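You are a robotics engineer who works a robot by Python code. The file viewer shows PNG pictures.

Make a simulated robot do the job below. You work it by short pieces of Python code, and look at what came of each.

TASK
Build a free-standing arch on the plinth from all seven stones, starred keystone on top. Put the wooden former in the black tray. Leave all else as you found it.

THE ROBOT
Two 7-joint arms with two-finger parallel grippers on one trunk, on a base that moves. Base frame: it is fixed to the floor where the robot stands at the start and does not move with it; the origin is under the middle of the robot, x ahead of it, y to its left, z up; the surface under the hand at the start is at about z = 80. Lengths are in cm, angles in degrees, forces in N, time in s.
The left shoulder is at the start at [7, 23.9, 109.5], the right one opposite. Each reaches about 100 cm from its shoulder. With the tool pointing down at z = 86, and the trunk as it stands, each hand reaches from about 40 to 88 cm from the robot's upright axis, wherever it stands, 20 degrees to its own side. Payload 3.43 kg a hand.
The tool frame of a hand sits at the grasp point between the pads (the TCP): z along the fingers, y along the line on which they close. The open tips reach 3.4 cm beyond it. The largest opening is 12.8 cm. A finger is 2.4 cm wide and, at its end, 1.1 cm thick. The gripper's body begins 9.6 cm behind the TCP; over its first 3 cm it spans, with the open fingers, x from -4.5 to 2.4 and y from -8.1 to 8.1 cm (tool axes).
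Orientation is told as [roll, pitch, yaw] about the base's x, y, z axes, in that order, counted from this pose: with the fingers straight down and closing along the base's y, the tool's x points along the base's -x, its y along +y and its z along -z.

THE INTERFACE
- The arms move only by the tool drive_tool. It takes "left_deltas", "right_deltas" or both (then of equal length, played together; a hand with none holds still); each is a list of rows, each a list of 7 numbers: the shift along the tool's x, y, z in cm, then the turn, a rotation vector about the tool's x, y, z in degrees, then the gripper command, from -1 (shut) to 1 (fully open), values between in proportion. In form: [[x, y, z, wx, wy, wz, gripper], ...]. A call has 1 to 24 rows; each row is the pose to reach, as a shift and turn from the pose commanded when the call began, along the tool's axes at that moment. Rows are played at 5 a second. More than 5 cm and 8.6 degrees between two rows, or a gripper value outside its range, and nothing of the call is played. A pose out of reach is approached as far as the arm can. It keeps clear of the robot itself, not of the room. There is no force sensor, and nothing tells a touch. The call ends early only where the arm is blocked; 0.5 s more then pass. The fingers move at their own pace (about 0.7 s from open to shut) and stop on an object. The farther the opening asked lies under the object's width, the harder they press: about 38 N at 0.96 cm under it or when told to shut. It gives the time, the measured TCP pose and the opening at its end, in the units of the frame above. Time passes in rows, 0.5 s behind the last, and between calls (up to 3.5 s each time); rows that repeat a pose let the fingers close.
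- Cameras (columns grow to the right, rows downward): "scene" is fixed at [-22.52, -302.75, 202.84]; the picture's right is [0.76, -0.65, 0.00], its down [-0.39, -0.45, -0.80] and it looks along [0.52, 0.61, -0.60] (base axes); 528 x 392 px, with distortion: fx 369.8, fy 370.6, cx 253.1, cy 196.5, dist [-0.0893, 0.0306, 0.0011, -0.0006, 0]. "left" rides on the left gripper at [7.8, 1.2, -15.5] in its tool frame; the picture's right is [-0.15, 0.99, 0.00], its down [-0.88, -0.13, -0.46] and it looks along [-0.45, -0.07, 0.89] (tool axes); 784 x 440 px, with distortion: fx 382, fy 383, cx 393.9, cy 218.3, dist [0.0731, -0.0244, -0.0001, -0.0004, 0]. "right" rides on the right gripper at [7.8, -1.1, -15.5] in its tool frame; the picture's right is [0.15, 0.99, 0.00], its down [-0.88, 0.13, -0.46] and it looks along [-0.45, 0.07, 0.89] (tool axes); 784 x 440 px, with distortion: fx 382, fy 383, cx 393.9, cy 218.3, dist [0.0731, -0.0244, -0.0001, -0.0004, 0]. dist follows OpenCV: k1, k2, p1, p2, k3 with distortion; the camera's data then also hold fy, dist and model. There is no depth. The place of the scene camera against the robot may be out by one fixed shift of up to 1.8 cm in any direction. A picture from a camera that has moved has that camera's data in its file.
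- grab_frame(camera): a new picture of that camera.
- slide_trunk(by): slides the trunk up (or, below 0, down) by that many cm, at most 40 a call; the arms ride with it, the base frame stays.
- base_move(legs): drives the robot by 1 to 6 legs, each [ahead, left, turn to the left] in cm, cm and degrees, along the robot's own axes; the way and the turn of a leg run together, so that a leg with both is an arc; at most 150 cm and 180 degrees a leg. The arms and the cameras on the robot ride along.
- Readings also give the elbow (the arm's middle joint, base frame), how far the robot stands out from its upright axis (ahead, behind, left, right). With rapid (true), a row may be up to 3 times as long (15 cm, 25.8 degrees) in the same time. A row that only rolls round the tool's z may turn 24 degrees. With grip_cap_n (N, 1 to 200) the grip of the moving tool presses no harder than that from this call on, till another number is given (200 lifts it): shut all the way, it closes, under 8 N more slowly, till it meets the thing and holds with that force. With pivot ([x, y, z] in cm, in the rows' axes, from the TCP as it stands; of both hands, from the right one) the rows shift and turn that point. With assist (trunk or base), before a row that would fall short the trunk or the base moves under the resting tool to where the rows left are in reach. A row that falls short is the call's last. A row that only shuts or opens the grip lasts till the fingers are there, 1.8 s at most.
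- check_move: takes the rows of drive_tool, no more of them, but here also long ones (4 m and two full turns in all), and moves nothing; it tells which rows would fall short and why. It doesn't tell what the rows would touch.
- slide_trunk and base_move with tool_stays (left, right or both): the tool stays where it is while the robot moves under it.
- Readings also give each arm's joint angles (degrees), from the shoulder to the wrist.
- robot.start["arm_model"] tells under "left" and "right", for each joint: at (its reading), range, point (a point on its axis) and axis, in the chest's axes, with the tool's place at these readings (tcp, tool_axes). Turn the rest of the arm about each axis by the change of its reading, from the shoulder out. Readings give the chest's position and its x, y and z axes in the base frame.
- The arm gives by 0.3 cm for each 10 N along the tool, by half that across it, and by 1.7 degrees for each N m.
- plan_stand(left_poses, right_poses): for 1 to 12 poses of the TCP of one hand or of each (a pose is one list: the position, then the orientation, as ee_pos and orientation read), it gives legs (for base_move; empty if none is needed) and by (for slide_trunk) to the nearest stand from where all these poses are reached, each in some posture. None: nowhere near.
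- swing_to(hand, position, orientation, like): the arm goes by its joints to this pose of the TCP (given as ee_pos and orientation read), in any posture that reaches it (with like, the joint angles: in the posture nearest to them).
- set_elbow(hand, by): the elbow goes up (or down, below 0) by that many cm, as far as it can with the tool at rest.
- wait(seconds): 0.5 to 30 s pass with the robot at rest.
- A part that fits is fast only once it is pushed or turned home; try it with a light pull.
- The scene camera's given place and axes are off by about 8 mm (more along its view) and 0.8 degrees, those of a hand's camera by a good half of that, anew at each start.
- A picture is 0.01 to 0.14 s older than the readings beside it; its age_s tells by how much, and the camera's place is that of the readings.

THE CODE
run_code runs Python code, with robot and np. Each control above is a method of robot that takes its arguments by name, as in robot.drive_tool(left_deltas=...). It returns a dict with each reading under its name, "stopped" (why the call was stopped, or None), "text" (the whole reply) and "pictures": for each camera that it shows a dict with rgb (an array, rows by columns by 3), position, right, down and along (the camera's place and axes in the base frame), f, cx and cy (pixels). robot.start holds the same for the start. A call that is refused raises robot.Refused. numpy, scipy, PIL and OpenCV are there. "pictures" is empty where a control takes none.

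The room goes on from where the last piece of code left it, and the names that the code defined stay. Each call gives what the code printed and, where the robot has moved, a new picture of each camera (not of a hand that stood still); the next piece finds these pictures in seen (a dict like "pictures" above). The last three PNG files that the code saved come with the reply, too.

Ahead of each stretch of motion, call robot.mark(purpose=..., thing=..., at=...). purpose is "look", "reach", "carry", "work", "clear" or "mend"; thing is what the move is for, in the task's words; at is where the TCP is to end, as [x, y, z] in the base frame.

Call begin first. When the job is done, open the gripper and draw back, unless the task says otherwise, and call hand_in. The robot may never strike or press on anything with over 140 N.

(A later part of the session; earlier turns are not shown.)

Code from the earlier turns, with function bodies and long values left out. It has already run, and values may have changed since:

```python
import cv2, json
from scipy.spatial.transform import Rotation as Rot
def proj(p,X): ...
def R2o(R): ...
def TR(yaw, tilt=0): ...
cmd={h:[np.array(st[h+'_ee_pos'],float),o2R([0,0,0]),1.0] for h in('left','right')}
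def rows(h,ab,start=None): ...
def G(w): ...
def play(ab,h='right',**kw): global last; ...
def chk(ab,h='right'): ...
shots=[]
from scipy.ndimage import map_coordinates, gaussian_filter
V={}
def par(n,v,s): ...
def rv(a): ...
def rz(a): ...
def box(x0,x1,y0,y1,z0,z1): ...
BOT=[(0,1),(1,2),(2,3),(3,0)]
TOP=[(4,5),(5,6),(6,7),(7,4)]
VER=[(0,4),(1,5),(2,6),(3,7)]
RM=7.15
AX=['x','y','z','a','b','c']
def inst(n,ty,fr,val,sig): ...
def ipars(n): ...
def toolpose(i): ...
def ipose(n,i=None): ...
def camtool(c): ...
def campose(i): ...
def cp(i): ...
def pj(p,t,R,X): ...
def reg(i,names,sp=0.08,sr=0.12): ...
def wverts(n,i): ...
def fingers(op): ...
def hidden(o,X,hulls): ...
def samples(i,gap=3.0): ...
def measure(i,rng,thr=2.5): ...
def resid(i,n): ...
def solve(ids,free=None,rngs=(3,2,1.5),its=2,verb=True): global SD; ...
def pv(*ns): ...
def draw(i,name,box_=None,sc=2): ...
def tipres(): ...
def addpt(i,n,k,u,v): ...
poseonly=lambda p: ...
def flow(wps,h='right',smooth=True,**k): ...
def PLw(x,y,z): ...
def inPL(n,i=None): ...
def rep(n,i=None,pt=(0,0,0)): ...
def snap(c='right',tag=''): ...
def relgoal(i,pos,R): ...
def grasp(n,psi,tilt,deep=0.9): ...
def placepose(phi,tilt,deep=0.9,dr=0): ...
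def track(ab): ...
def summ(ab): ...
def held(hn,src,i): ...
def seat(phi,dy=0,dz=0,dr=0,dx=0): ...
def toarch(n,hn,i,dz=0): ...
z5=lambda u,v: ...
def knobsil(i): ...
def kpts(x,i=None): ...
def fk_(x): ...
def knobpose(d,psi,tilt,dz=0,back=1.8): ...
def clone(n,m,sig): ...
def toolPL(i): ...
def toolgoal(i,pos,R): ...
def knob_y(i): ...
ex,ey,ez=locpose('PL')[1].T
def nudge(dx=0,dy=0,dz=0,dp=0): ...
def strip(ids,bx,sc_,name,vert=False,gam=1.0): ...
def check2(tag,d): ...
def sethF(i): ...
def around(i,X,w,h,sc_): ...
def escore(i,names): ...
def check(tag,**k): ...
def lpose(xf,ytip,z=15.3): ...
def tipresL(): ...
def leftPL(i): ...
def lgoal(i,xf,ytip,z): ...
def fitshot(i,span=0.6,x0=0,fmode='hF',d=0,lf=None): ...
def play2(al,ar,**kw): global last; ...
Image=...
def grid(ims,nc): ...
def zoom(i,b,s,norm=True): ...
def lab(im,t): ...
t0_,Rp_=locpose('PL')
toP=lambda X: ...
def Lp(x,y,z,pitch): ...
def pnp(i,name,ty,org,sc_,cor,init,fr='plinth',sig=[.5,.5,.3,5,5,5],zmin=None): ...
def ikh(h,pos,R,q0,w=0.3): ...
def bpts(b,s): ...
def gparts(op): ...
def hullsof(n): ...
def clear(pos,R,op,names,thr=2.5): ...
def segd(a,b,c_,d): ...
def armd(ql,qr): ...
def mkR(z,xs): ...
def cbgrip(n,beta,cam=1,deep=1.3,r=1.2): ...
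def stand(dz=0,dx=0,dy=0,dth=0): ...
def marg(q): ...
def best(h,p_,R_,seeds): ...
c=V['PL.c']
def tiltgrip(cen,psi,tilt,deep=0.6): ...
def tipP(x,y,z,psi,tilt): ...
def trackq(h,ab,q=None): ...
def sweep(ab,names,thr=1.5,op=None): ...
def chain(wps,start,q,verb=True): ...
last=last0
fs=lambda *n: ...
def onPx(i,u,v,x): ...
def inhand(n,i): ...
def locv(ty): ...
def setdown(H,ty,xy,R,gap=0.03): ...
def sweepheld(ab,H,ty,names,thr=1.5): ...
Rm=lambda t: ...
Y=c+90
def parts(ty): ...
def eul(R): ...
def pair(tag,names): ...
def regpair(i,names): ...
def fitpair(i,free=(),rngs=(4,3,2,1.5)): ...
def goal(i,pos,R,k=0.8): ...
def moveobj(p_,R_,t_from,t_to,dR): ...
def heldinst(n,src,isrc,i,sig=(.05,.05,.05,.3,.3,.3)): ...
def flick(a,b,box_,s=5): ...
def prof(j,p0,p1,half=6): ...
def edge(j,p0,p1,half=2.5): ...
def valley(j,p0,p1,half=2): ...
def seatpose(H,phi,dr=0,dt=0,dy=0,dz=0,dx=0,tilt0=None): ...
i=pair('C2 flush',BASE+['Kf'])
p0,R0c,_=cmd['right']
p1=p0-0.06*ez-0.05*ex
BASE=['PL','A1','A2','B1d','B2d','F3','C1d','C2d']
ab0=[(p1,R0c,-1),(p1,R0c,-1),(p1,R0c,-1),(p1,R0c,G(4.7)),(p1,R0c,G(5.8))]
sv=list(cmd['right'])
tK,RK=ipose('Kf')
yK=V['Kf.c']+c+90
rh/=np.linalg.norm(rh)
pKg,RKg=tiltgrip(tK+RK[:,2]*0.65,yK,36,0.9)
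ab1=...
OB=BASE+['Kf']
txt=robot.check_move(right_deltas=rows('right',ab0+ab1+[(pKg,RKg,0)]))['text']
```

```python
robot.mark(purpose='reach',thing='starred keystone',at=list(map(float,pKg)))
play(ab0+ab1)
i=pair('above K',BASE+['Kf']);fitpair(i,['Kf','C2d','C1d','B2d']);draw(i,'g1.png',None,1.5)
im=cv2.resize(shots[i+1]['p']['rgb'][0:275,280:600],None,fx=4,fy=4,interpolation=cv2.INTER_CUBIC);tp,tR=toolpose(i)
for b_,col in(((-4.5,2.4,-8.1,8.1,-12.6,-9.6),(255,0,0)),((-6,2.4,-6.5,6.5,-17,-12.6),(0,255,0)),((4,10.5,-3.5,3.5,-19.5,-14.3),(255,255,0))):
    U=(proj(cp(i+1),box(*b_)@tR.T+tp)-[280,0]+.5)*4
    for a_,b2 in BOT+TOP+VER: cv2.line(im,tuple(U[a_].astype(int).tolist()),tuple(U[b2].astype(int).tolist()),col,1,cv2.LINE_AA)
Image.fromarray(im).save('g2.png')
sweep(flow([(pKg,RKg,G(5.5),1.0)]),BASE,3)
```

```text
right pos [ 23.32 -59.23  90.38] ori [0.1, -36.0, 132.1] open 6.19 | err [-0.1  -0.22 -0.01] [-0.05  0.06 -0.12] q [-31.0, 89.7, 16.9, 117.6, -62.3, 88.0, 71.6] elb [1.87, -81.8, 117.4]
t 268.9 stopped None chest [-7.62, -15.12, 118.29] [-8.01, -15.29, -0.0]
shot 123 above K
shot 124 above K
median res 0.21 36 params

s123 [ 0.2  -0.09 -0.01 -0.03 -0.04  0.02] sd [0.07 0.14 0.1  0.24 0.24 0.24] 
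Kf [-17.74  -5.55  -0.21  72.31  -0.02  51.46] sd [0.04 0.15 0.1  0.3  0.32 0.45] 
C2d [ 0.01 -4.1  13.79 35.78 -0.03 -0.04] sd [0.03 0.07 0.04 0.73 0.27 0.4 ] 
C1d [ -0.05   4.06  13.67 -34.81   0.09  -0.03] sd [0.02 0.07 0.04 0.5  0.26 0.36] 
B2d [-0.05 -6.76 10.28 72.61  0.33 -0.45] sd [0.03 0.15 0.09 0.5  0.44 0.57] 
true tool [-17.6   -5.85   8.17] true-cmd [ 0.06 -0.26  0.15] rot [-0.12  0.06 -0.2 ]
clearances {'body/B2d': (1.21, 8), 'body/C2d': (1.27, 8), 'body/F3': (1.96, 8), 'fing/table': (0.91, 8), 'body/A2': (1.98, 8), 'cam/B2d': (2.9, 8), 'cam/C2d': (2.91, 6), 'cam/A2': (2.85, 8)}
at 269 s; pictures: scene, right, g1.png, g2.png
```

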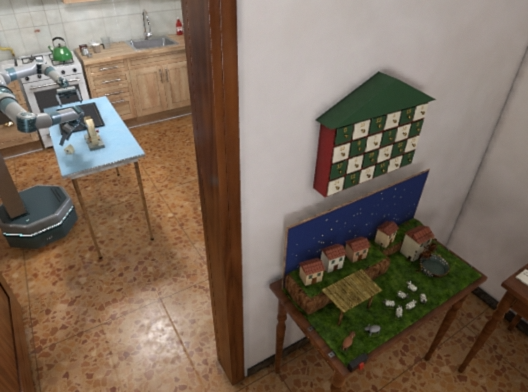

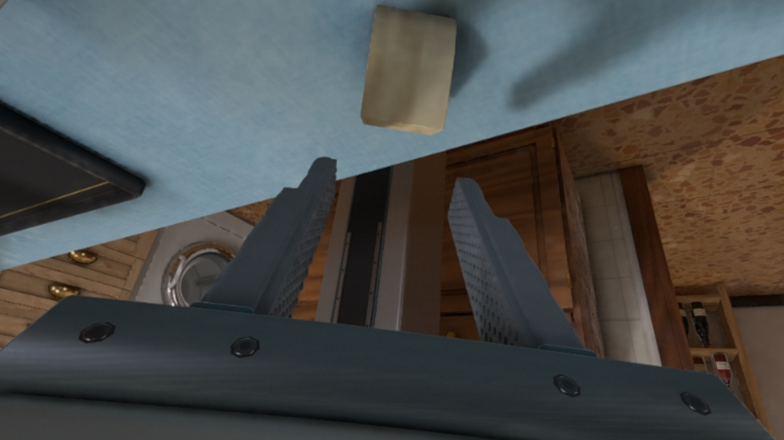

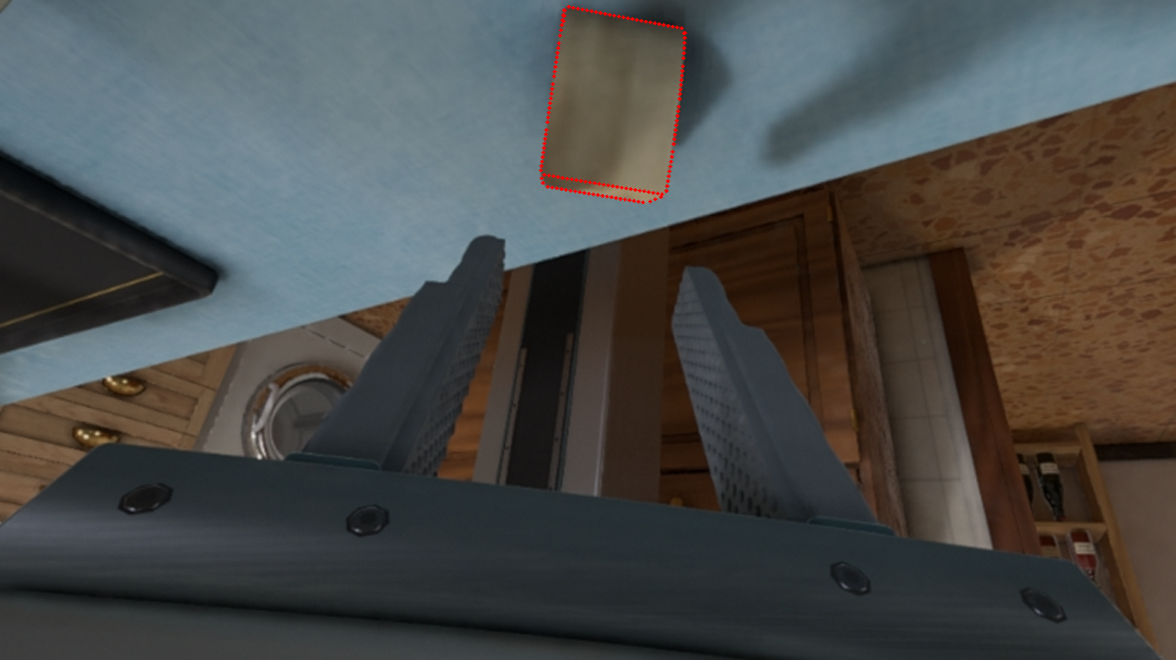

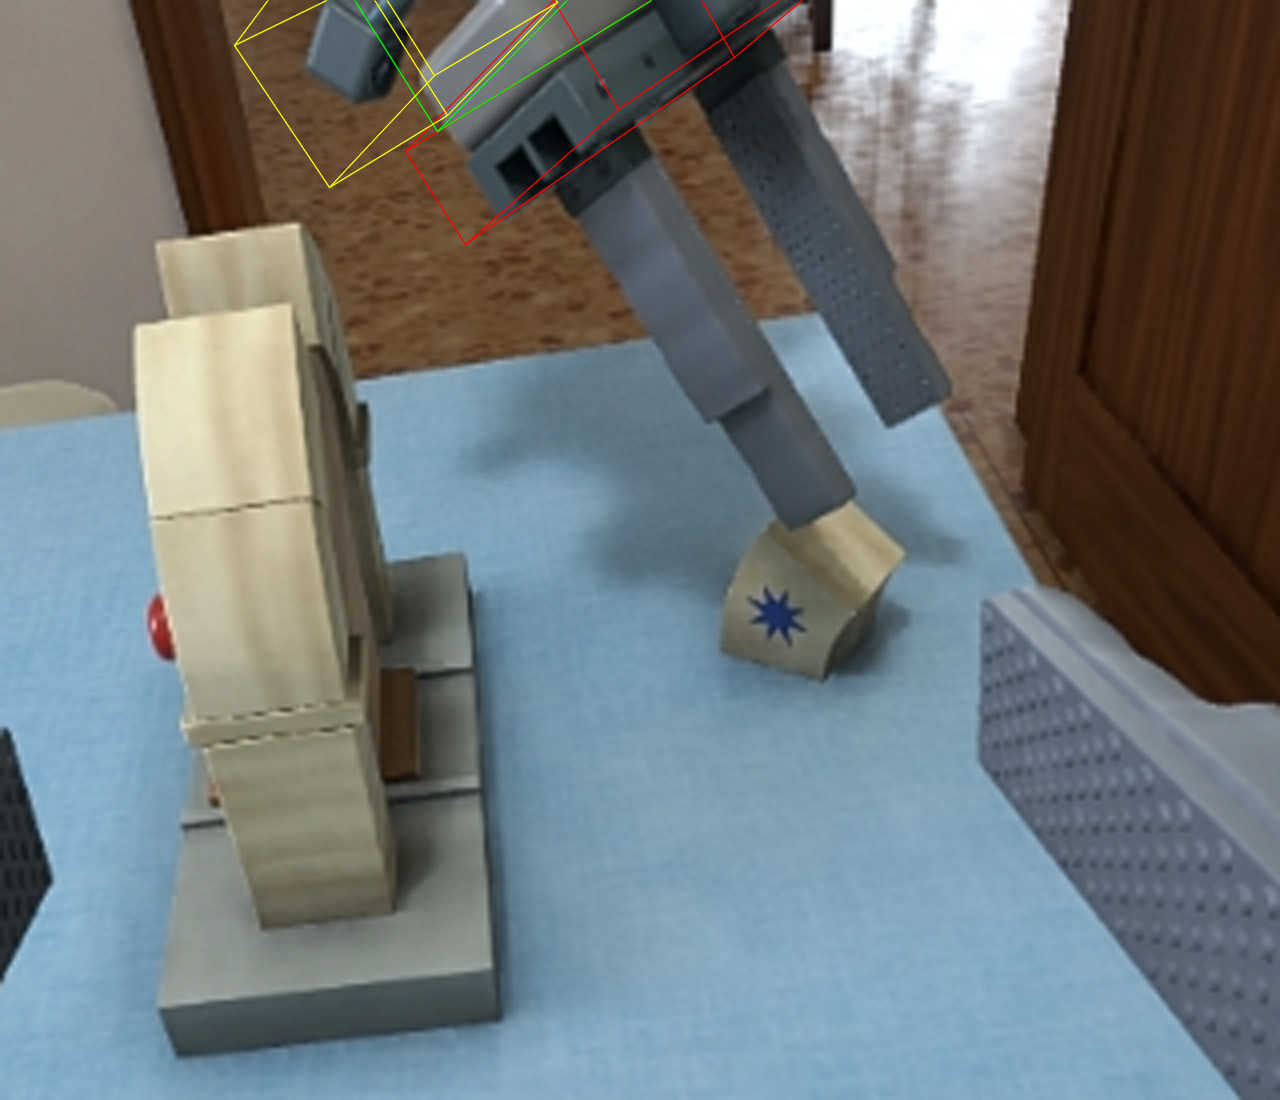

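```python
tK,RK=ipose('Kf');yK=51.9+c+90
pt_,Rt_=tiltgrip(tK+RK[:,2]*0.7,yK,36,0.9);pA,RA_=goal(123,pt_,Rt_,0.85)
ab=flow([(pA,RA_,G(5.5),1.8)])+[(pA,RA_,-1)]
play(ab,grip_cap_n=20)
clone('Kf','Kg',[.2,.2,.05,.5,.5,2]);i=pair('K gripped',BASE+['Kg']);fitpair(i,['Kg']);draw(i,'g1.png',(150,0,600,330),2)
Hk=inhand('Kg',i);print(Hk);iK=i
pK,RKp=seatpose(Hk,0,dz=0.2);print(toP(pK),R2o(RKp))
p0,R0c,_=cmd['right'];OB=BASE
ab=flow([(p0+[0,0,6]-1.5*rh,R0c,-1,3.2),(*tipP(-15,-4,16,Y+35,36),-1),(pK+[0,0,7]-4*ex,rz(8)@RKp,-1),(pK+[0,0,4.2],RKp,-1,2.5),(pK+[0,0,2.5],RKp,-1,1.7)])
sweep(ab,OB,2.0,op=4.2);sweepheld(ab,Hk,'key',OB,2.5);chk(ab+[(pK,RKp,-1)]);summ(ab)
```

```text
right pos [ 24.7  -60.55  84.13] ori [-0.2, -35.9, 132.0] open 4.17 | err [-0.06 -0.22 -0.14] [-0.05 -0.12 -0.06] q [-46.8, 99.7, 15.8, 111.2, -58.6, 72.1, 60.0] elb [6.92, -81.21, 121.37]
t 271.5 stopped None chest [-7.65, -15.35, 118.22] [-8.01, -15.29, 0.1]
shot 125 K gripped
shot 126 K gripped
median res 0.198 18 params

s125 [ 0.01 -0.18  0.06  0.05 -0.08 -0.01] sd [0.02 0.08 0.05 0.22 0.23 0.07] 
Kg [-17.72  -5.54  -0.2   72.22   0.26  52.41] sd [0.02 0.08 0.04 0.35 0.28 0.5 ] 
true tool [-16.04  -6.88   1.82] true-cmd [ 0.08 -0.23 -0.08] rot [ 0.13 -0.16 -0.09]
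(array([-0.55, -0.01,  2.9 ]), array([[-0.  , -0.81,  0.59],
       [-1.  , -0.01, -0.01],
       [ 0.01, -0.59, -0.81]]))
[-0.04  1.27 17.97] [-0.73 36.25 79.86]
clearances {'fing/table': (1.39, 0), 'body/B2d': (1.39, 0), 'body/C2d': (1.44, 0), 'fing/C1d': (1.8, 20), 'fing/C2d': (1.57, 20)}
held clearances {'C1d': (0.71, 20), 'C2d': (0.74, 20)}
every row is in reach
n 21 end q [-46. 144.  33. 118. -81.  87. 162.] maxerr 0.0 elbow end [ 26. -63. 141.] lowest [  1. -82. 116.]
at 271 s; pictures: scene, right, g1.png
```

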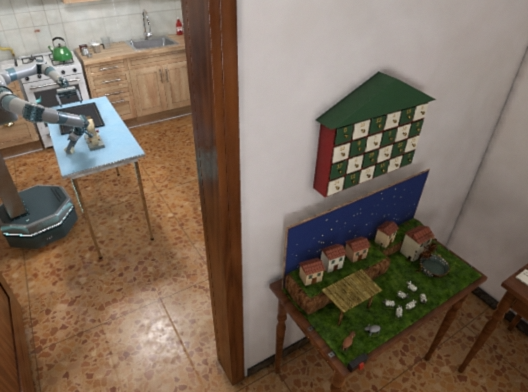

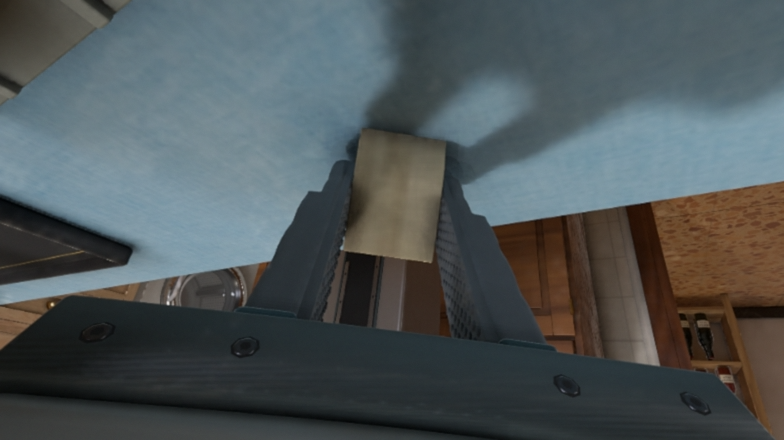

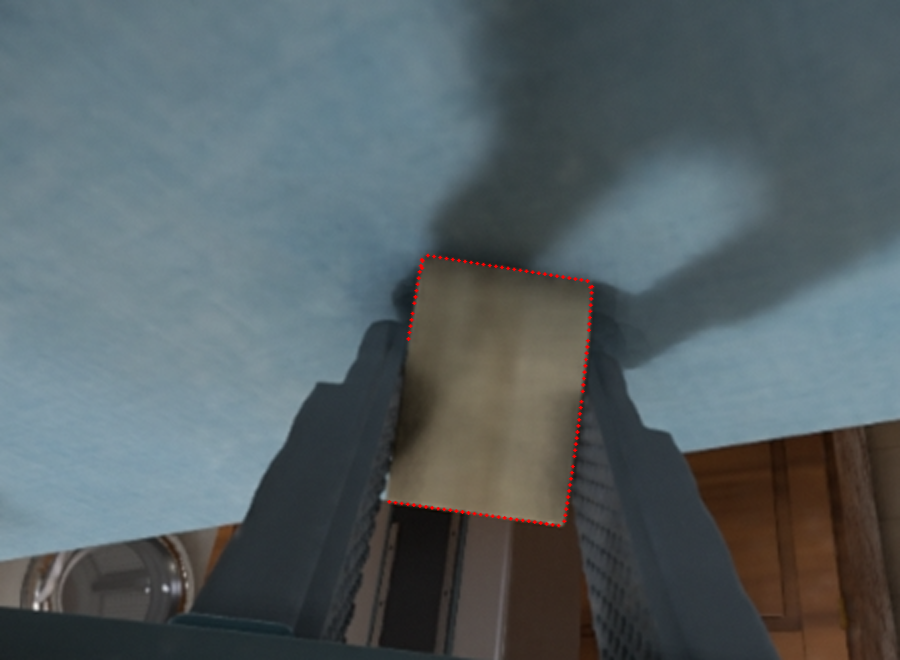

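```python
Hk=(Hk[0],Hk[1])
def seatpose2(H,phi,Rref,dz=0,dy=0,dx=0):
    cen=PLw(dx,dy,V['H']+RM+dz);o=[(np.trace((Rp_@fl@H[1].T).T@Rref),k) for k,fl in enumerate((np.eye(3),rz(180)))];R=Rp_@(np.eye(3),rz(180))[max(o)[1]]@H[1].T;return cen-R@H[0],R
pK2,RK2=seatpose2(Hk,0,TR(260,-36),0.2);print(toP(pK2),R2o(RK2))
q=np.array(last['right_joint angles'])
W=[('lift',(p0+[0,0,6]-1.5*rh,R0c)),('m1',tipP(-15,-5,15,160,20)),('m2',tipP(-8,-3,21,215,-10)),('over',(pK2+[0,0,5],RK2)),('seat',(pK2,RK2)),('off',(pK2-RK2[:,2]*6,RK2))]
s_,q1=chain(W,list(cmd['right']),q)
print('knob 350');chain([('m',tipP(8,-2,21,305,-28)),('pre',tipP(9,0,10,350,-25)),('knob',knobpose(0,c,-25)),('d4',knobpose(4.5,c,-25)),('d8',knobpose(8,c,-25))],s_,q1)
print('knob 170');chain([('m',tipP(8,-2,21,215,-5)),('pre',tipP(9,0,10,170,25)),('knob',knobpose(0,c+180,25)),('d4',knobpose(4.5,c+180,25)),('d8',knobpose(8,c+180,25))],s_,q1)
print('yaw 80');s_,q1=chain([('lift',(p0+[0,0,6]-1.5*rh,R0c)),('m1',tipP(-12,-4,18,Y+25,10)),('over',(pK+[0,0,5],RKp)),('seat',(pK,RKp)),('off',(pK-RKp[:,2]*6,RKp))],list(cmd['right']),q)
print('knob 170');chain([('m',tipP(8,2,21,125,-5)),('pre',tipP(9,0,10,170,25)),('knob',knobpose(0,c+180,25)),('d4',knobpose(4.5,c+180,25)),('d8',knobpose(8,c+180,25))],s_,q1);
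```

```text
[ 0.04 -1.27 17.97] [  -0.73   36.25 -100.14]
  lift      n 2 err 0.0 marg 25.0 [-36.  92.  19. 116. -61.  85.  70.] [  3. -82. 119.]
  m1        n 5 err 0.0 marg 21.0 [-28. 103.  27. 123. -64.  93.  58.] [  7. -80. 127.]
  m2        n 9 err 0.0 marg 14.0 [-20.  96.  37. 130. -76.  89.   9.] [  4. -81. 124.]
  over      n 7 err 0.0 marg 17.0 [-37. 101.  38. 105. -49.  71. -65.] [  7. -81. 125.]
  seat      n 2 err 0.0 marg 24.0 [-42. 101.  36. 105. -50.  66. -68.] [  7. -81. 124.]
  off       n 2 err 0.0 marg 27.0 [-36.  98.  38. 101. -49.  76. -68.] [  6. -81. 123.]
knob 350
  m         n 7 err 0.0 marg 9.0 [ -57.  127.   46.   71.  -42.   94. -118.] [ 23. -72. 131.]
  pre       n 7 err 0.0 marg 0.0 [ -66.  140.   37.   71.  -48.   88. -158.] [ 31. -65. 130.]
  knob      n 3 err 0.0 marg 0.0 [ -66.  136.   34.   84.  -51.   77. -152.] [ 29. -68. 129.]
  d4        n 2 err 0.0 marg 0.0 [ -66.  146.   22.   72.  -37.   75. -165.] [ 33. -62. 130.]
  d8        n 1 err 2.07 marg 0.0 [ -66.  147.   21.   69.  -35.   75. -167.] [ 33. -62. 130.]
knob 170
  m         n 8 err 0.0 marg 22.0 [-37. 125.  31. 100. -63.  70.  -9.] [ 17. -73. 137.]
  pre       n 8 err 0.0 marg 3.0 [-63. 144.  28.  71. -41.  84.  18.] [ 32. -63. 132.]
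  knob      n 3 err 0.0 marg 3.0 [-63. 140.  25.  84. -44.  73.  24.] [ 30. -66. 131.]
  d4        n 2 err 0.0 marg 0.0 [-66. 146.  22.  72. -37.  75.  15.] [ 33. -62. 130.]
  d8        n 1 err 2.08 marg 0.0 [-66. 147.  21.  69. -35.  75.  13.] [ 33. -62. 130.]
yaw 80
  lift      n 2 err 0.0 marg 25.0 [-36.  92.  19. 116. -61.  85.  70.] [  3. -82. 119.]
  m1        n 5 err 0.0 marg 17.0 [-22.  93.  35. 127. -70.  94. 116.] [  3. -82. 121.]
  over      n 7 err 0.0 marg 4.0 [-44. 143.  35. 118. -80.  90. 160.] [ 25. -64. 142.]
  seat      n 2 err 0.0 marg 4.0 [-50. 143.  34. 119. -84.  87. 164.] [ 28. -63. 139.]
  off       n 2 err 0.0 marg 0.0 [-46. 147.  38. 117. -77.  90. 163.] [ 27. -61. 142.]
knob 170
  m         n 8 err 0.0 marg 3.0 [-48. 126.  48. 103. -73.  80.  94.] [ 20. -72. 135.]
  pre       n 8 err 0.0 marg 0.0 [-66. 140.  37.  71. -48.  88.  22.] [ 31. -65. 130.]
  knob      n 3 err 0.0 marg 0.0 [-66. 136.  34.  84. -51.  77.  28.] [ 29. -68. 129.]
  d4        n 2 err 0.0 marg 0.0 [-66. 146.  22.  72. -37.  75.  15.] [ 33. -62. 130.]
  d8        n 1 err 2.08 marg 0.0 [-66. 147.  21.  69. -35.  75.  13.] [ 33. -62. 130.]
at 271 s; pictures: none, as the robot has not moved
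```

```python
p0,R0c,_=cmd['right'];rvv=Rot.from_matrix(R0c.T@RK2).as_rotvec();Rm=lambda t:R0c@Rot.from_rotvec(rvv*t).as_matrix();print(np.degrees(np.linalg.norm(rvv)))
for t in(.25,.5,.75): print(Rm(t)[:,2]@Rp_)
ab=flow([(p0+[0,0,5]-1.5*rh,R0c,-1,2.7),(PLw(-18,-5,14),Rm(0.2),-1),(PLw(-12,-3,24),Rm(0.6),-1),(pK2+[0,0,6.5]-1.5*ex,Rm(0.97),-1),(pK2+[0,0,3.0],RK2,-1,2.0)],astep=8.4)
print(len(ab));sweep(ab,BASE,3.0,op=4.2);sweepheld(ab,Hk,'key',BASE,2.5);chk(ab);summ(ab)
```

```text
138.40289910470534
[-0.33  0.32 -0.89]
[-0.18  0.36 -0.92]
[-0.06  0.46 -0.89]
24
clearances {'fing/table': (1.29, 0), 'body/A2': (2.13, 0), 'body/B2d': (1.39, 0), 'body/F3': (2.11, 0), 'body/C2d': (1.44, 0), 'cam/A2': (2.9, 0), 'cam/B2d': (2.82, 0), 'fing/C1d': (1.94, 23), 'fing/C2d': (2.06, 23)}
held clearances {'C2d': (0.89, 23), 'C1d': (0.85, 23)}
every row is in reach
n 24 end q [-37. 101.  35. 105. -49.  69. -67.] maxerr 0.0 elbow end [  7. -81. 125.] lowest [ -0. -82. 114.]
at 271 s; pictures: scene
```

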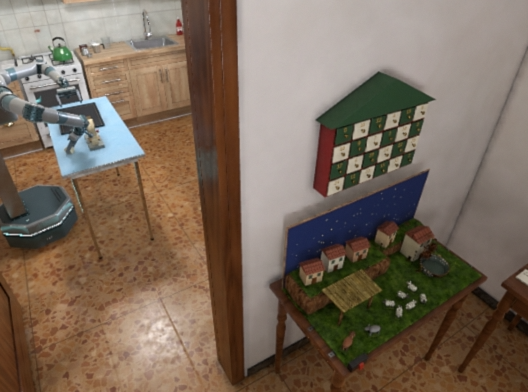

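```python
robot.mark(purpose='carry',thing='starred keystone',at=list(map(float,pK2)))
play(ab)
i=pair('K over',BASE);heldinst('Ka','Kg',iK,i,(.08,.08,.08,.4,.4,.4));fitpair(i,['Ka','C1d','C2d']);print(inhand('Ka',i));draw(i,'g1.png',(280,0,520,320),3);draw(i+1,'g2.png',(280,0,430,250),4)
```

```text
right pos [ 41.62 -58.17 103.27] ori [-0.7, 36.2, -100.1] open 4.17 | err [ 0.   -0.3  -0.07] [-0.05 -0.02  0.02] q [-31.9, 101.3, 29.5, 105.9, -48.2, 68.0, -67.2] elb [6.37, -81.15, 125.23]
t 276.8 stopped None chest [-7.58, -15.27, 118.26] [-8.01, -15.29, 0.1]
shot 127 K over
shot 128 K over
median res 0.231 30 params

s127 [ 0.06  0.17 -0.21 -0.34 -0.16  0.05] sd [0.02 0.04 0.04 0.13 0.08 0.09] 
Ka [   0.03    0.04   17.81    0.21    0.09 -179.49] sd [0.02 0.04 0.03 0.33 0.31 0.16] 
C1d [ -0.07   4.2   13.77 -34.46   0.1    0.17] sd [0.02 0.03 0.03 0.45 0.26 0.33] 
C2d [-0.03 -4.18 13.61 36.01 -0.09  0.15] sd [0.02 0.04 0.06 0.73 0.28 0.29] 
true tool [ 0.02 -1.26 20.66] true-cmd [-0.02  0.01 -0.31] rot [-0.23 -0.38  0.13]
(array([-0.62,  0.03,  3.07]), array([[-0.  , -0.81,  0.59],
       [-1.  , -0.  , -0.01],
       [ 0.  , -0.59, -0.81]]))
at 277 s; pictures: scene, right, g1.png, g2.png
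```

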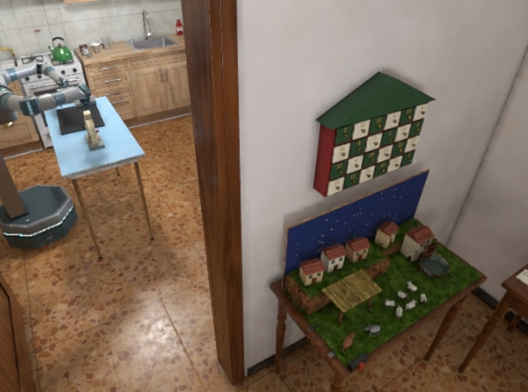

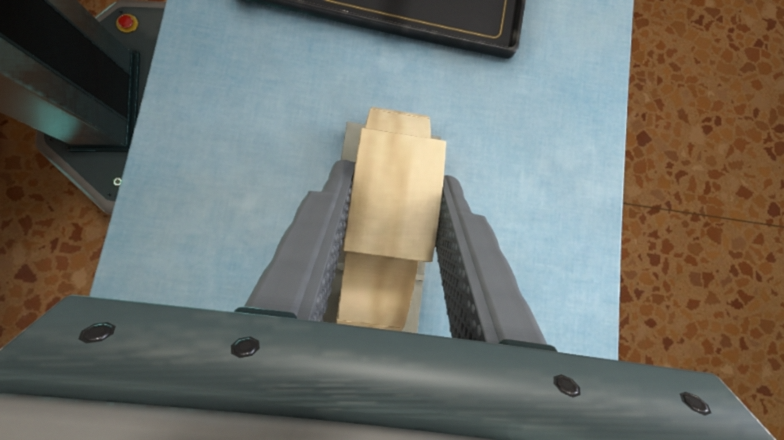

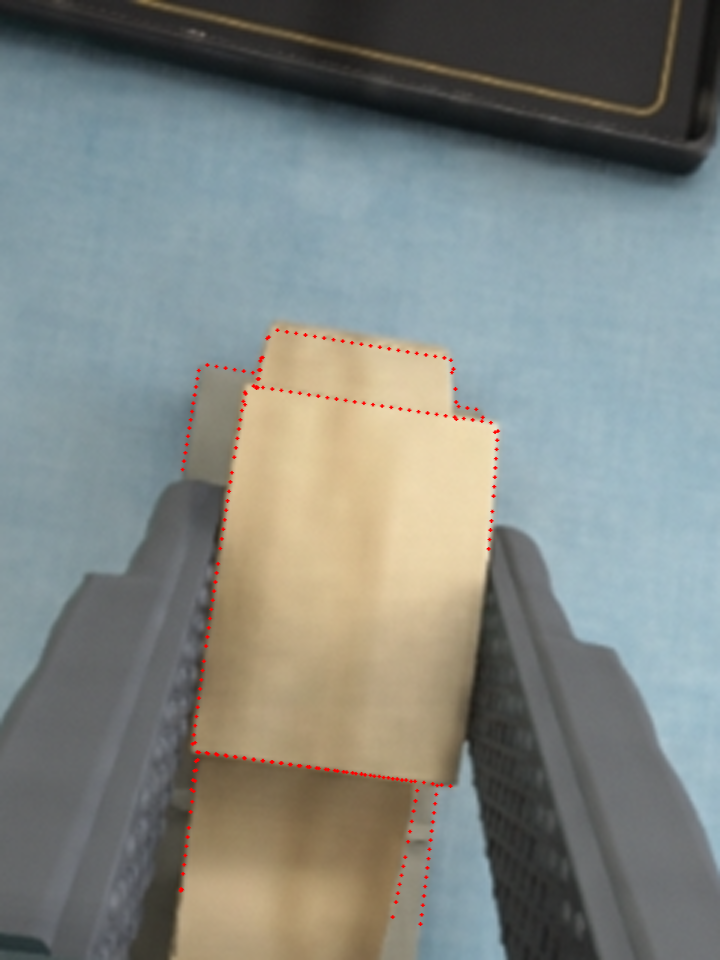

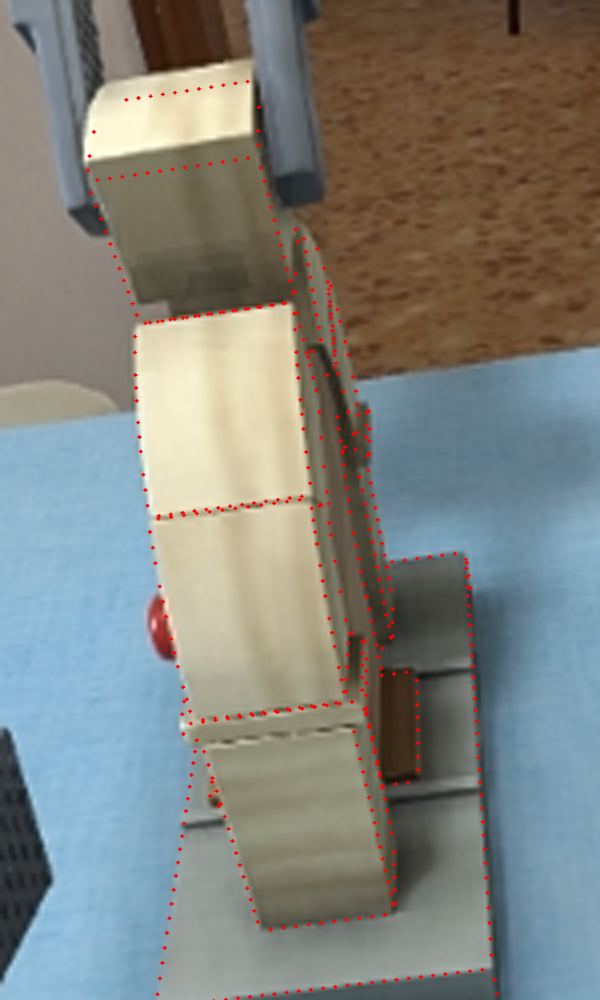

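```python
inst('C1d','vous','plinth',[-0.05,4.06,13.71,-35.3,0,0],[.05,.05,.05,.6,.3,.5]);inst('C2d','vous','plinth',[-0.01,-4.09,13.74,35.6,0,0],[.05,.05,.05,.6,.3,.5])
inst('B2d','vous','plinth',[-0.06,-6.70,10.17,72.1,0,0],[.05,.05,.03,.3,.3,.5])
i=regpair(127,BASE);shots[i]['inst'].append('Ka');shots[i+1]['inst'].append('Ka')
for k_,s_ in zip(AX,[.1,.1,.1,.2,.2,.2]): par('s127.'+k_,0,s_)
inst('Ka','key','plinth',[0.03,-0.1,18.3,0,0,180],[.1,.15,.2,.4,.4,.4])
solve([127,128],free=fs('s127','s128','Ka'),rngs=(3,2,1.5));pv('s127','s128','Ka');print(inhand('Ka',127)[0],Hk[0])
draw(i,'g1.png',(280,80,520,340),4);draw(i+1,'g2.png',(280,0,430,250),4);Image.fromarray(zoom(127,(325,95,465,335),5)).save('g3.png')
```

```text
median res 0.229 18 params

s127 [ 0.05 -0.19  0.07  0.08 -0.03  0.01] sd [0.01 0.03 0.03 0.12 0.06 0.07] 
s128 [ 0.12 -0.03  0.08  0.    0.09  0.03] sd [0.03 0.04 0.04 0.07 0.05 0.05] 
Ka [  0.06  -0.32  18.17   0.35  -0.42 180.47] sd [0.01 0.03 0.02 0.22 0.27 0.14] 
[-0.61  0.02  2.99] [-0.55 -0.01  2.9 ]
at 277 s; pictures: g1.png, g2.png, g3.png
```

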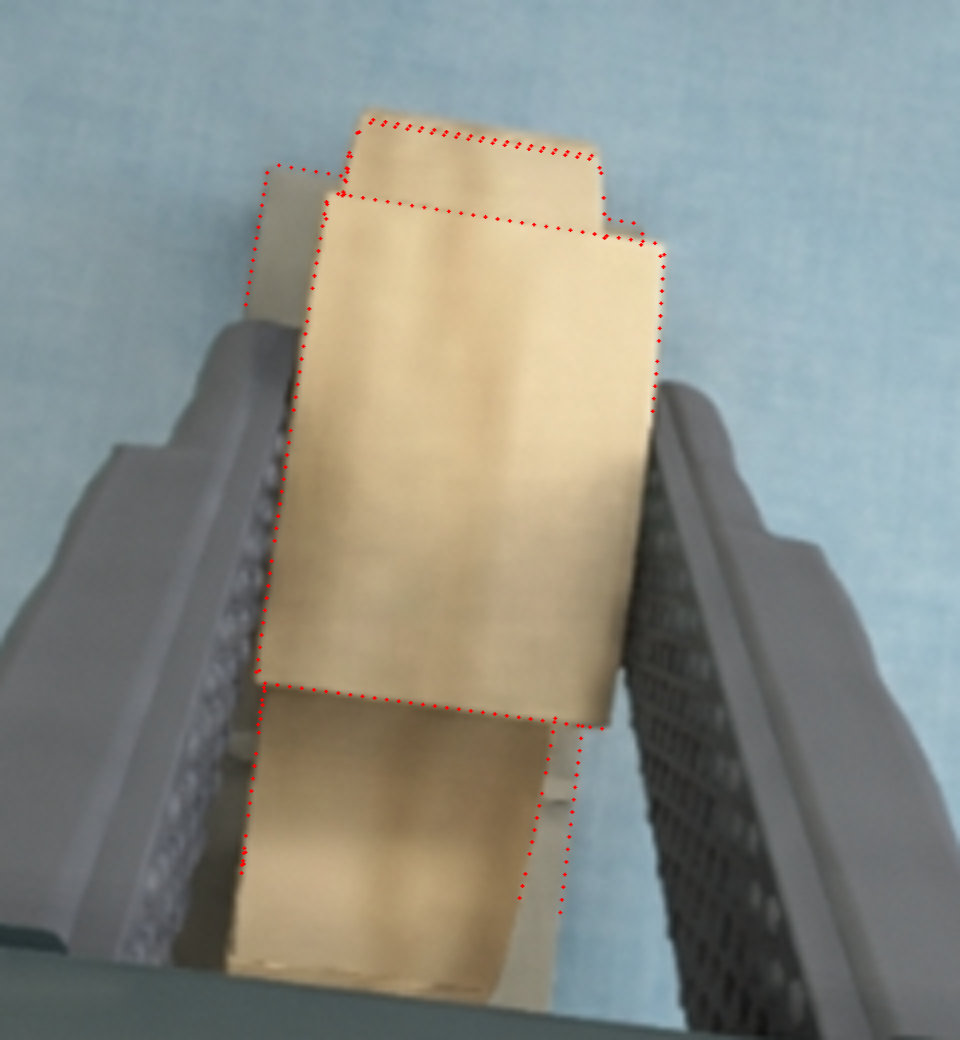

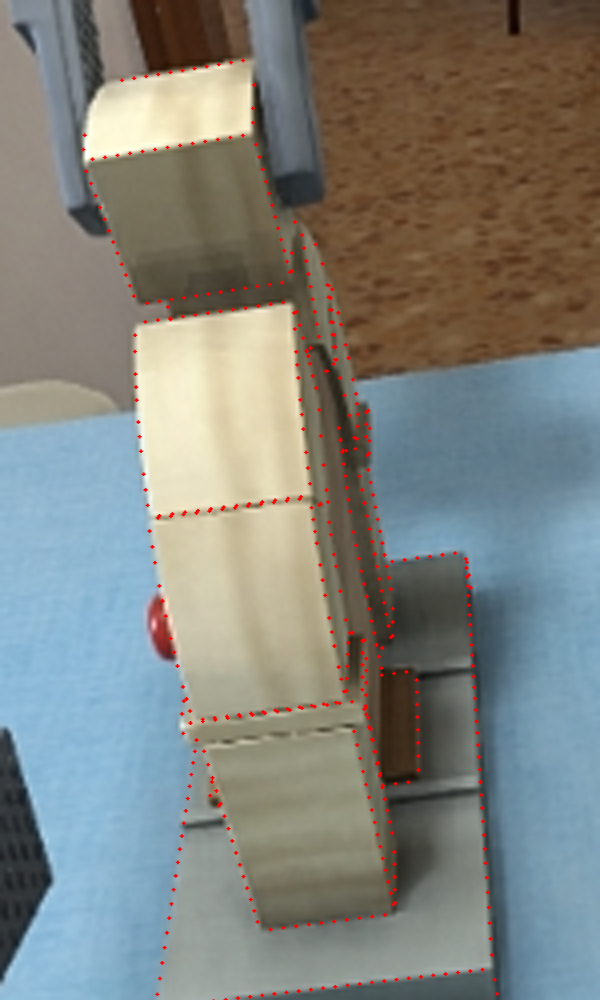

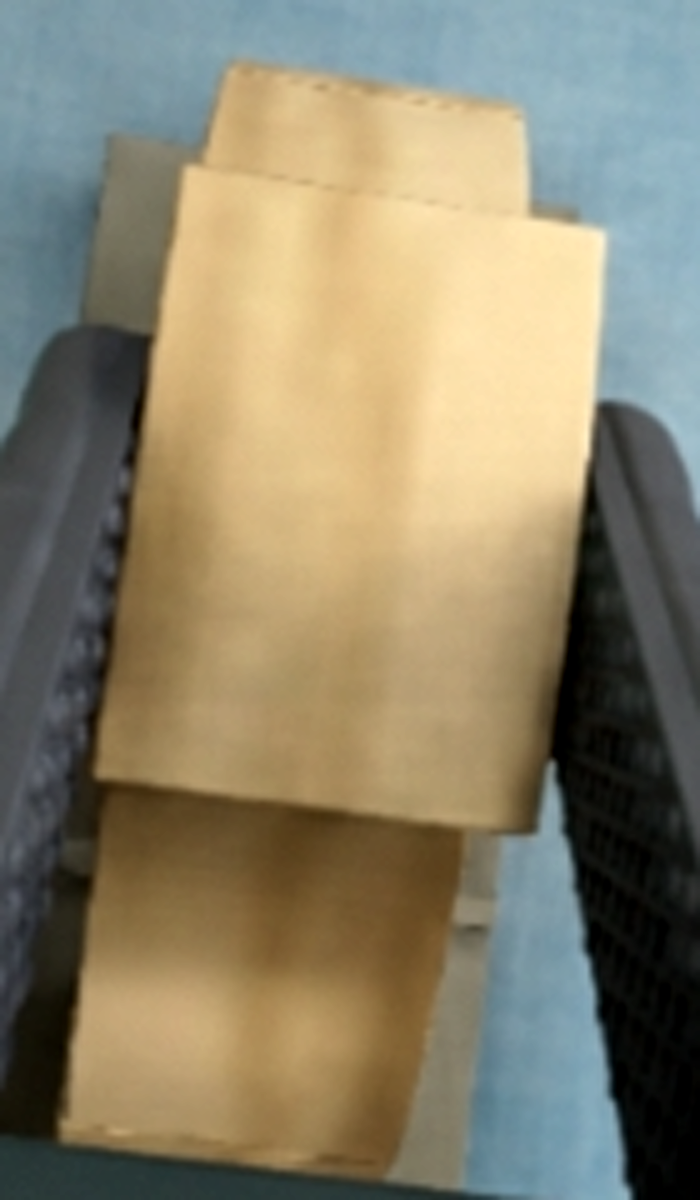

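```python
Pk=cp(127)
def lineoff(i,A,B,half=5):
    U=proj(cp(i),np.array([A+(B-A)*t for t in np.linspace(.12,.88,40)]));ds=np.arange(-half,half+.01,.25);g=shots[i]['p']['rgb'].astype(float).mean(2)
    return ds,np.array([map_coordinates(g,[U[:,1]+d,U[:,0]],order=1).mean() for d in ds])
for n,ks in(('B1d',(5,15)),('C1d',(9,19)),('B2d',(9,19)),('C2d',(5,15))):
    W=wverts(n,127);print(n,toP(W[ks[0]]),proj(Pk,W[list(ks)]).round(1).tolist());ds,v=lineoff(127,W[ks[0]],W[ks[1]]);print('   ',dict(zip(ds[::2].tolist(),v[::2].round(0).tolist())))
print(toP(Pk['position']))
```

```text
B1d [-2.11  7.03 13.11] [[370.3, 109.0], [429.9, 118.8]]
    {-5.0: 167.0, -4.5: 167.0, -4.0: 167.0, -3.5: 167.0, -3.0: 167.0, -2.5: 168.0, -2.0: 169.0, -1.5: 171.0, -1.0: 174.0, -0.5: 176.0, 0.0: 178.0, 0.5: 181.0, 1.0: 183.0, 1.5: 184.0, 2.0: 184.0, 2.5: 184.0, 3.0: 185.0, 3.5: 185.0, 4.0: 185.0, 4.5: 186.0, 5.0: 186.0}
C1d [-2.14  6.95 13.13] [[369.6, 109.8], [429.3, 119.7]]
    {-5.0: 167.0, -4.5: 167.0, -4.0: 167.0, -3.5: 167.0, -3.0: 169.0, -2.5: 171.0, -2.0: 174.0, -1.5: 176.0, -1.0: 177.0, -0.5: 180.0, 0.0: 182.0, 0.5: 183.0, 1.0: 184.0, 1.5: 184.0, 2.0: 184.0, 2.5: 184.0, 3.0: 185.0, 3.5: 185.0, 4.0: 186.0, 4.5: 186.0, 5.0: 186.0}
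B2d [-2.15 -7.01 13.1 ] [[337.1, 317.4], [402.9, 326.0]]
    {-5.0: 142.0, -4.5: 141.0, -4.0: 140.0, -3.5: 140.0, -3.0: 140.0, -2.5: 140.0, -2.0: 139.0, -1.5: 139.0, -1.0: 139.0, -0.5: 138.0, 0.0: 137.0, 0.5: 136.0, 1.0: 134.0, 1.5: 131.0, 2.0: 130.0, 2.5: 129.0, 3.0: 127.0, 3.5: 126.0, 4.0: 125.0, 4.5: 121.0, 5.0: 113.0}
C2d [-2.1  -6.98 13.14] [[337.9, 317.0], [403.8, 325.7]]
    {-5.0: 141.0, -4.5: 141.0, -4.0: 140.0, -3.5: 140.0, -3.0: 139.0, -2.5: 139.0, -2.0: 139.0, -1.5: 139.0, -1.0: 138.0, -0.5: 138.0, 0.0: 137.0, 0.5: 136.0, 1.0: 135.0, 1.5: 133.0, 2.0: 130.0, 2.5: 129.0, 3.0: 128.0, 3.5: 127.0, 4.0: 126.0, 4.5: 124.0, 5.0: 120.0}
[-0.88 -4.59 38.08]
at 277 s; pictures: none, as the robot has not moved
```

```python
p0,R0c,_=cmd['right'];p1=p0-0.08*ex+0.3*ey-2.05*ez;R1=rv(-0.3*ez)@R0c
play(flow([(p1+1.3*ez,R1,-1,0.45),(p1,R1,-1,0.45)])+[(p1,R1,-1)])
def kfit(tag,n,src,isrc,z=None):
    i=pair(tag,BASE)
    for k_,s_ in zip(AX,[.12,.12,.12,.2,.2,.2]): par('s%d.%s'%(i,k_),V['s%d.%s'%(isrc,k_)],s_)
    th,Rh=inhand(src,isrc);tp,tR=toolpose(i);inst(n,'key','plinth',[*toP(tp+tR@th),*eul(Rp_.T@tR@Rh)],[.1,.15,.15,.3,.3,.3])
    for j in(i,i+1): shots[j]['inst'].append(n)
    solve([i,i+1],free=fs('s%d'%i,'s%d'%(i+1),n),rngs=(3,2,1.5));pv('s%d'%i,n);print('in hand',inhand(n,i)[0]);return i
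i=kfit('K low','Kb','Ka',127);draw(i,'g1.png',(280,80,520,340),4);draw(i+1,'g2.png',(280,0,430,250),4)
Image.fromarray(flick(128,i+1,(295,20,425,250),4)).save('g3.png')
```

```text
right pos [ 41.66 -57.75 101.2 ] ori [-0.7, 36.3, -100.8] open 4.17 | err [ 0.07 -0.19 -0.09] [ 0.05 -0.04 -0.38] q [-33.9, 101.4, 28.5, 106.8, -48.9, 64.9, -67.7] elb [6.81, -80.94, 124.98]
t 278.6 stopped None chest [-7.57, -15.28, 118.26] [-8.01, -15.29, 0.1]
shot 129 K low
shot 130 K low
median res 0.222 18 params

s129 [-0.03 -0.26  0.12  0.24 -0.04 -0.08] sd [0.01 0.02 0.03 0.16 0.06 0.06] 
Kb [  0.06  -0.13  16.     0.41  -0.57 179.92] sd [0.01 0.02 0.02 0.21 0.25 0.13] 
in hand [-0.61  0.02  2.96]
at 279 s; pictures: scene, right, g1.png, g2.png, g3.png
```

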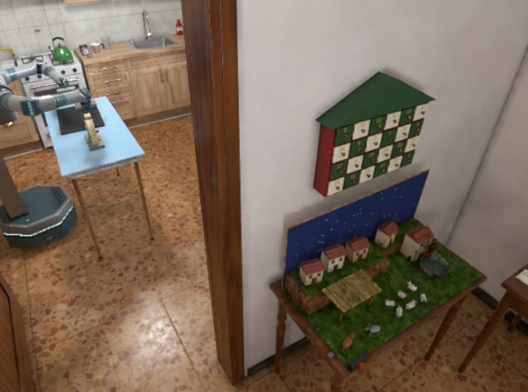

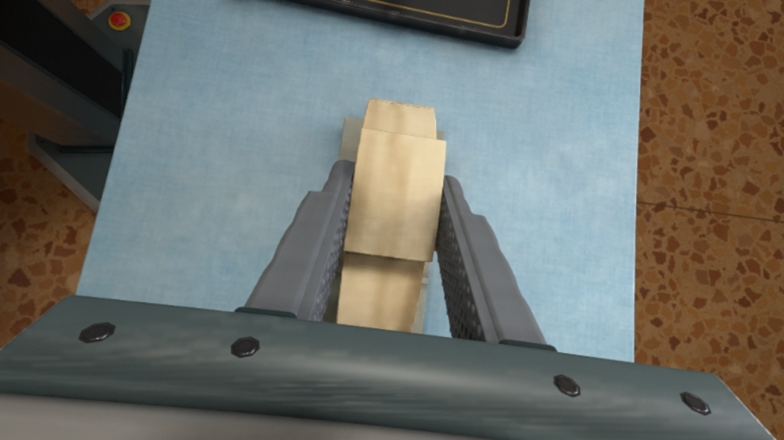

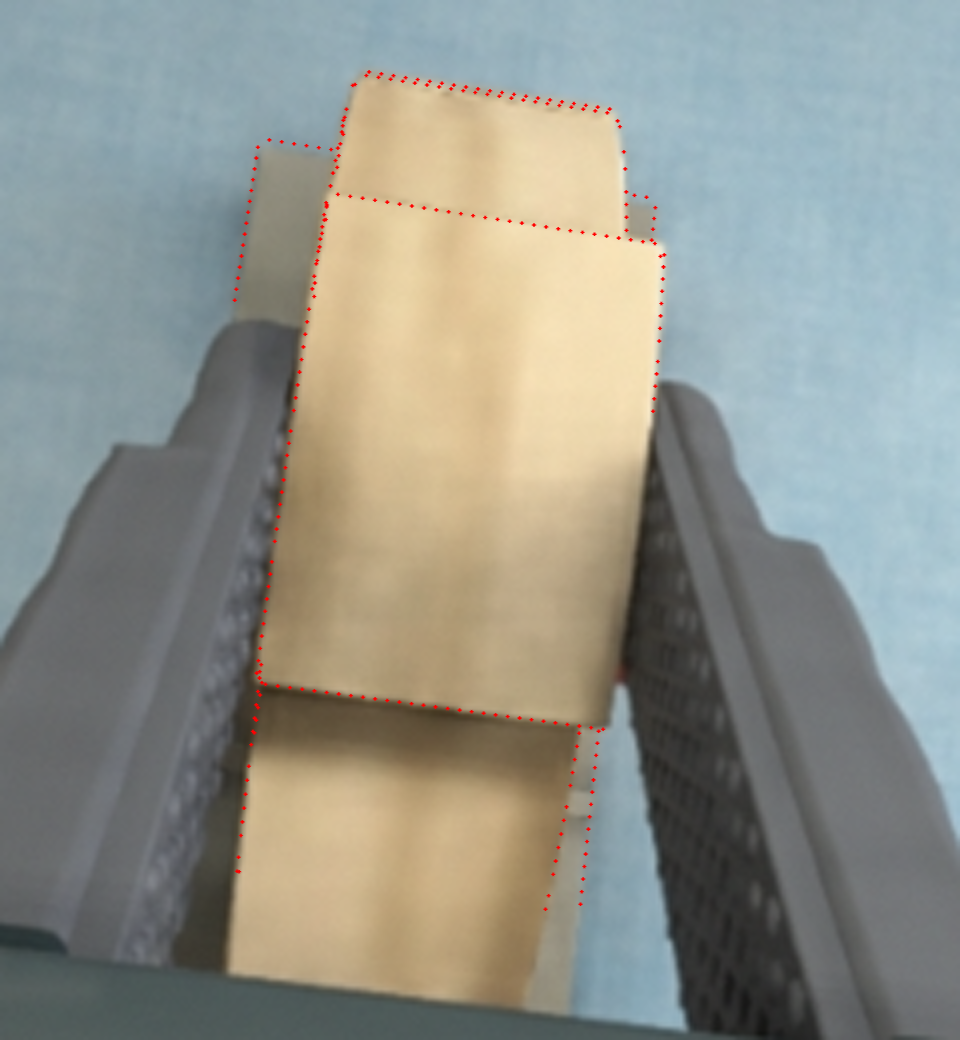

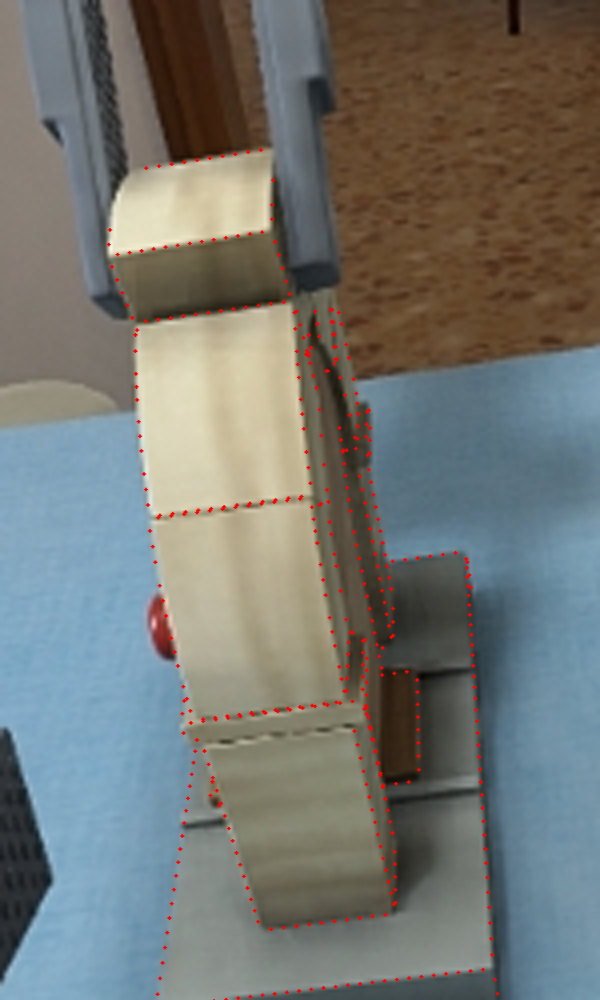

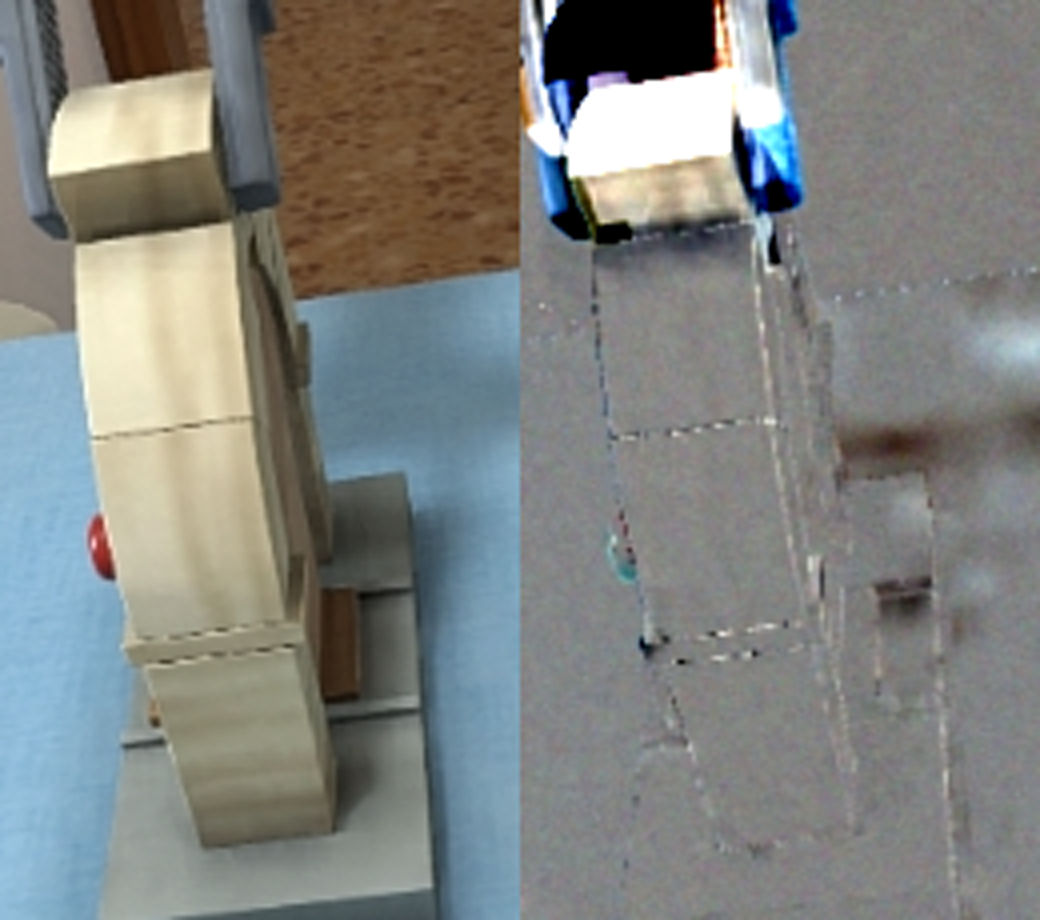

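```python
def kfit2(i,n,dy0):
    keep_=list(shots[i]['inst']);V['s%d.y'%i]=dy0
    import copy
    global samples
    _s=samples
    def s2(j,gap=3.0):
        S=_s(j,gap)
        if j==i:
            for m in('B1d','C1d'):
                if m in S:
                    o=S[m];ok=np.abs(o['a']-o['b'])!=10;S[m]={k:v[ok] for k,v in o.items()}
                    if ok.sum()==0: del S[m]
        return S
    samples=s2
    try: solve([i,i+1],free=fs('s%d'%i,'s%d'%(i+1),n),rngs=(3,2,1.5))
    finally: samples=_s
    pv('s%d'%i,n);print('in hand',inhand(n,i)[0])
V['Kb.y']=0.03;V['Kb.z']=16.05;kfit2(129,'Kb',-0.1)
draw(129,'g1.png',(320,85,470,200),8)
kfit2(127,'Ka',-0.19)
```

```text
median res 0.218 18 params

s129 [-0.01 -0.11  0.17  0.23 -0.03 -0.08] sd [0.01 0.04 0.03 0.13 0.06 0.06] 
Kb [  0.05   0.01  16.05   0.38  -0.57 179.93] sd [0.01 0.04 0.02 0.2  0.25 0.13] 
in hand [-0.61  0.02  2.96]
median res 0.224 18 params

s127 [ 0.06 -0.09  0.11 -0.04 -0.02  0.02] sd [0.01 0.05 0.03 0.13 0.06 0.07] 
Ka [  0.05  -0.23  18.2    0.34  -0.45 180.49] sd [0.01 0.05 0.02 0.22 0.27 0.14] 
in hand [-0.61  0.02  3.  ]
at 279 s; pictures: g1.png
```

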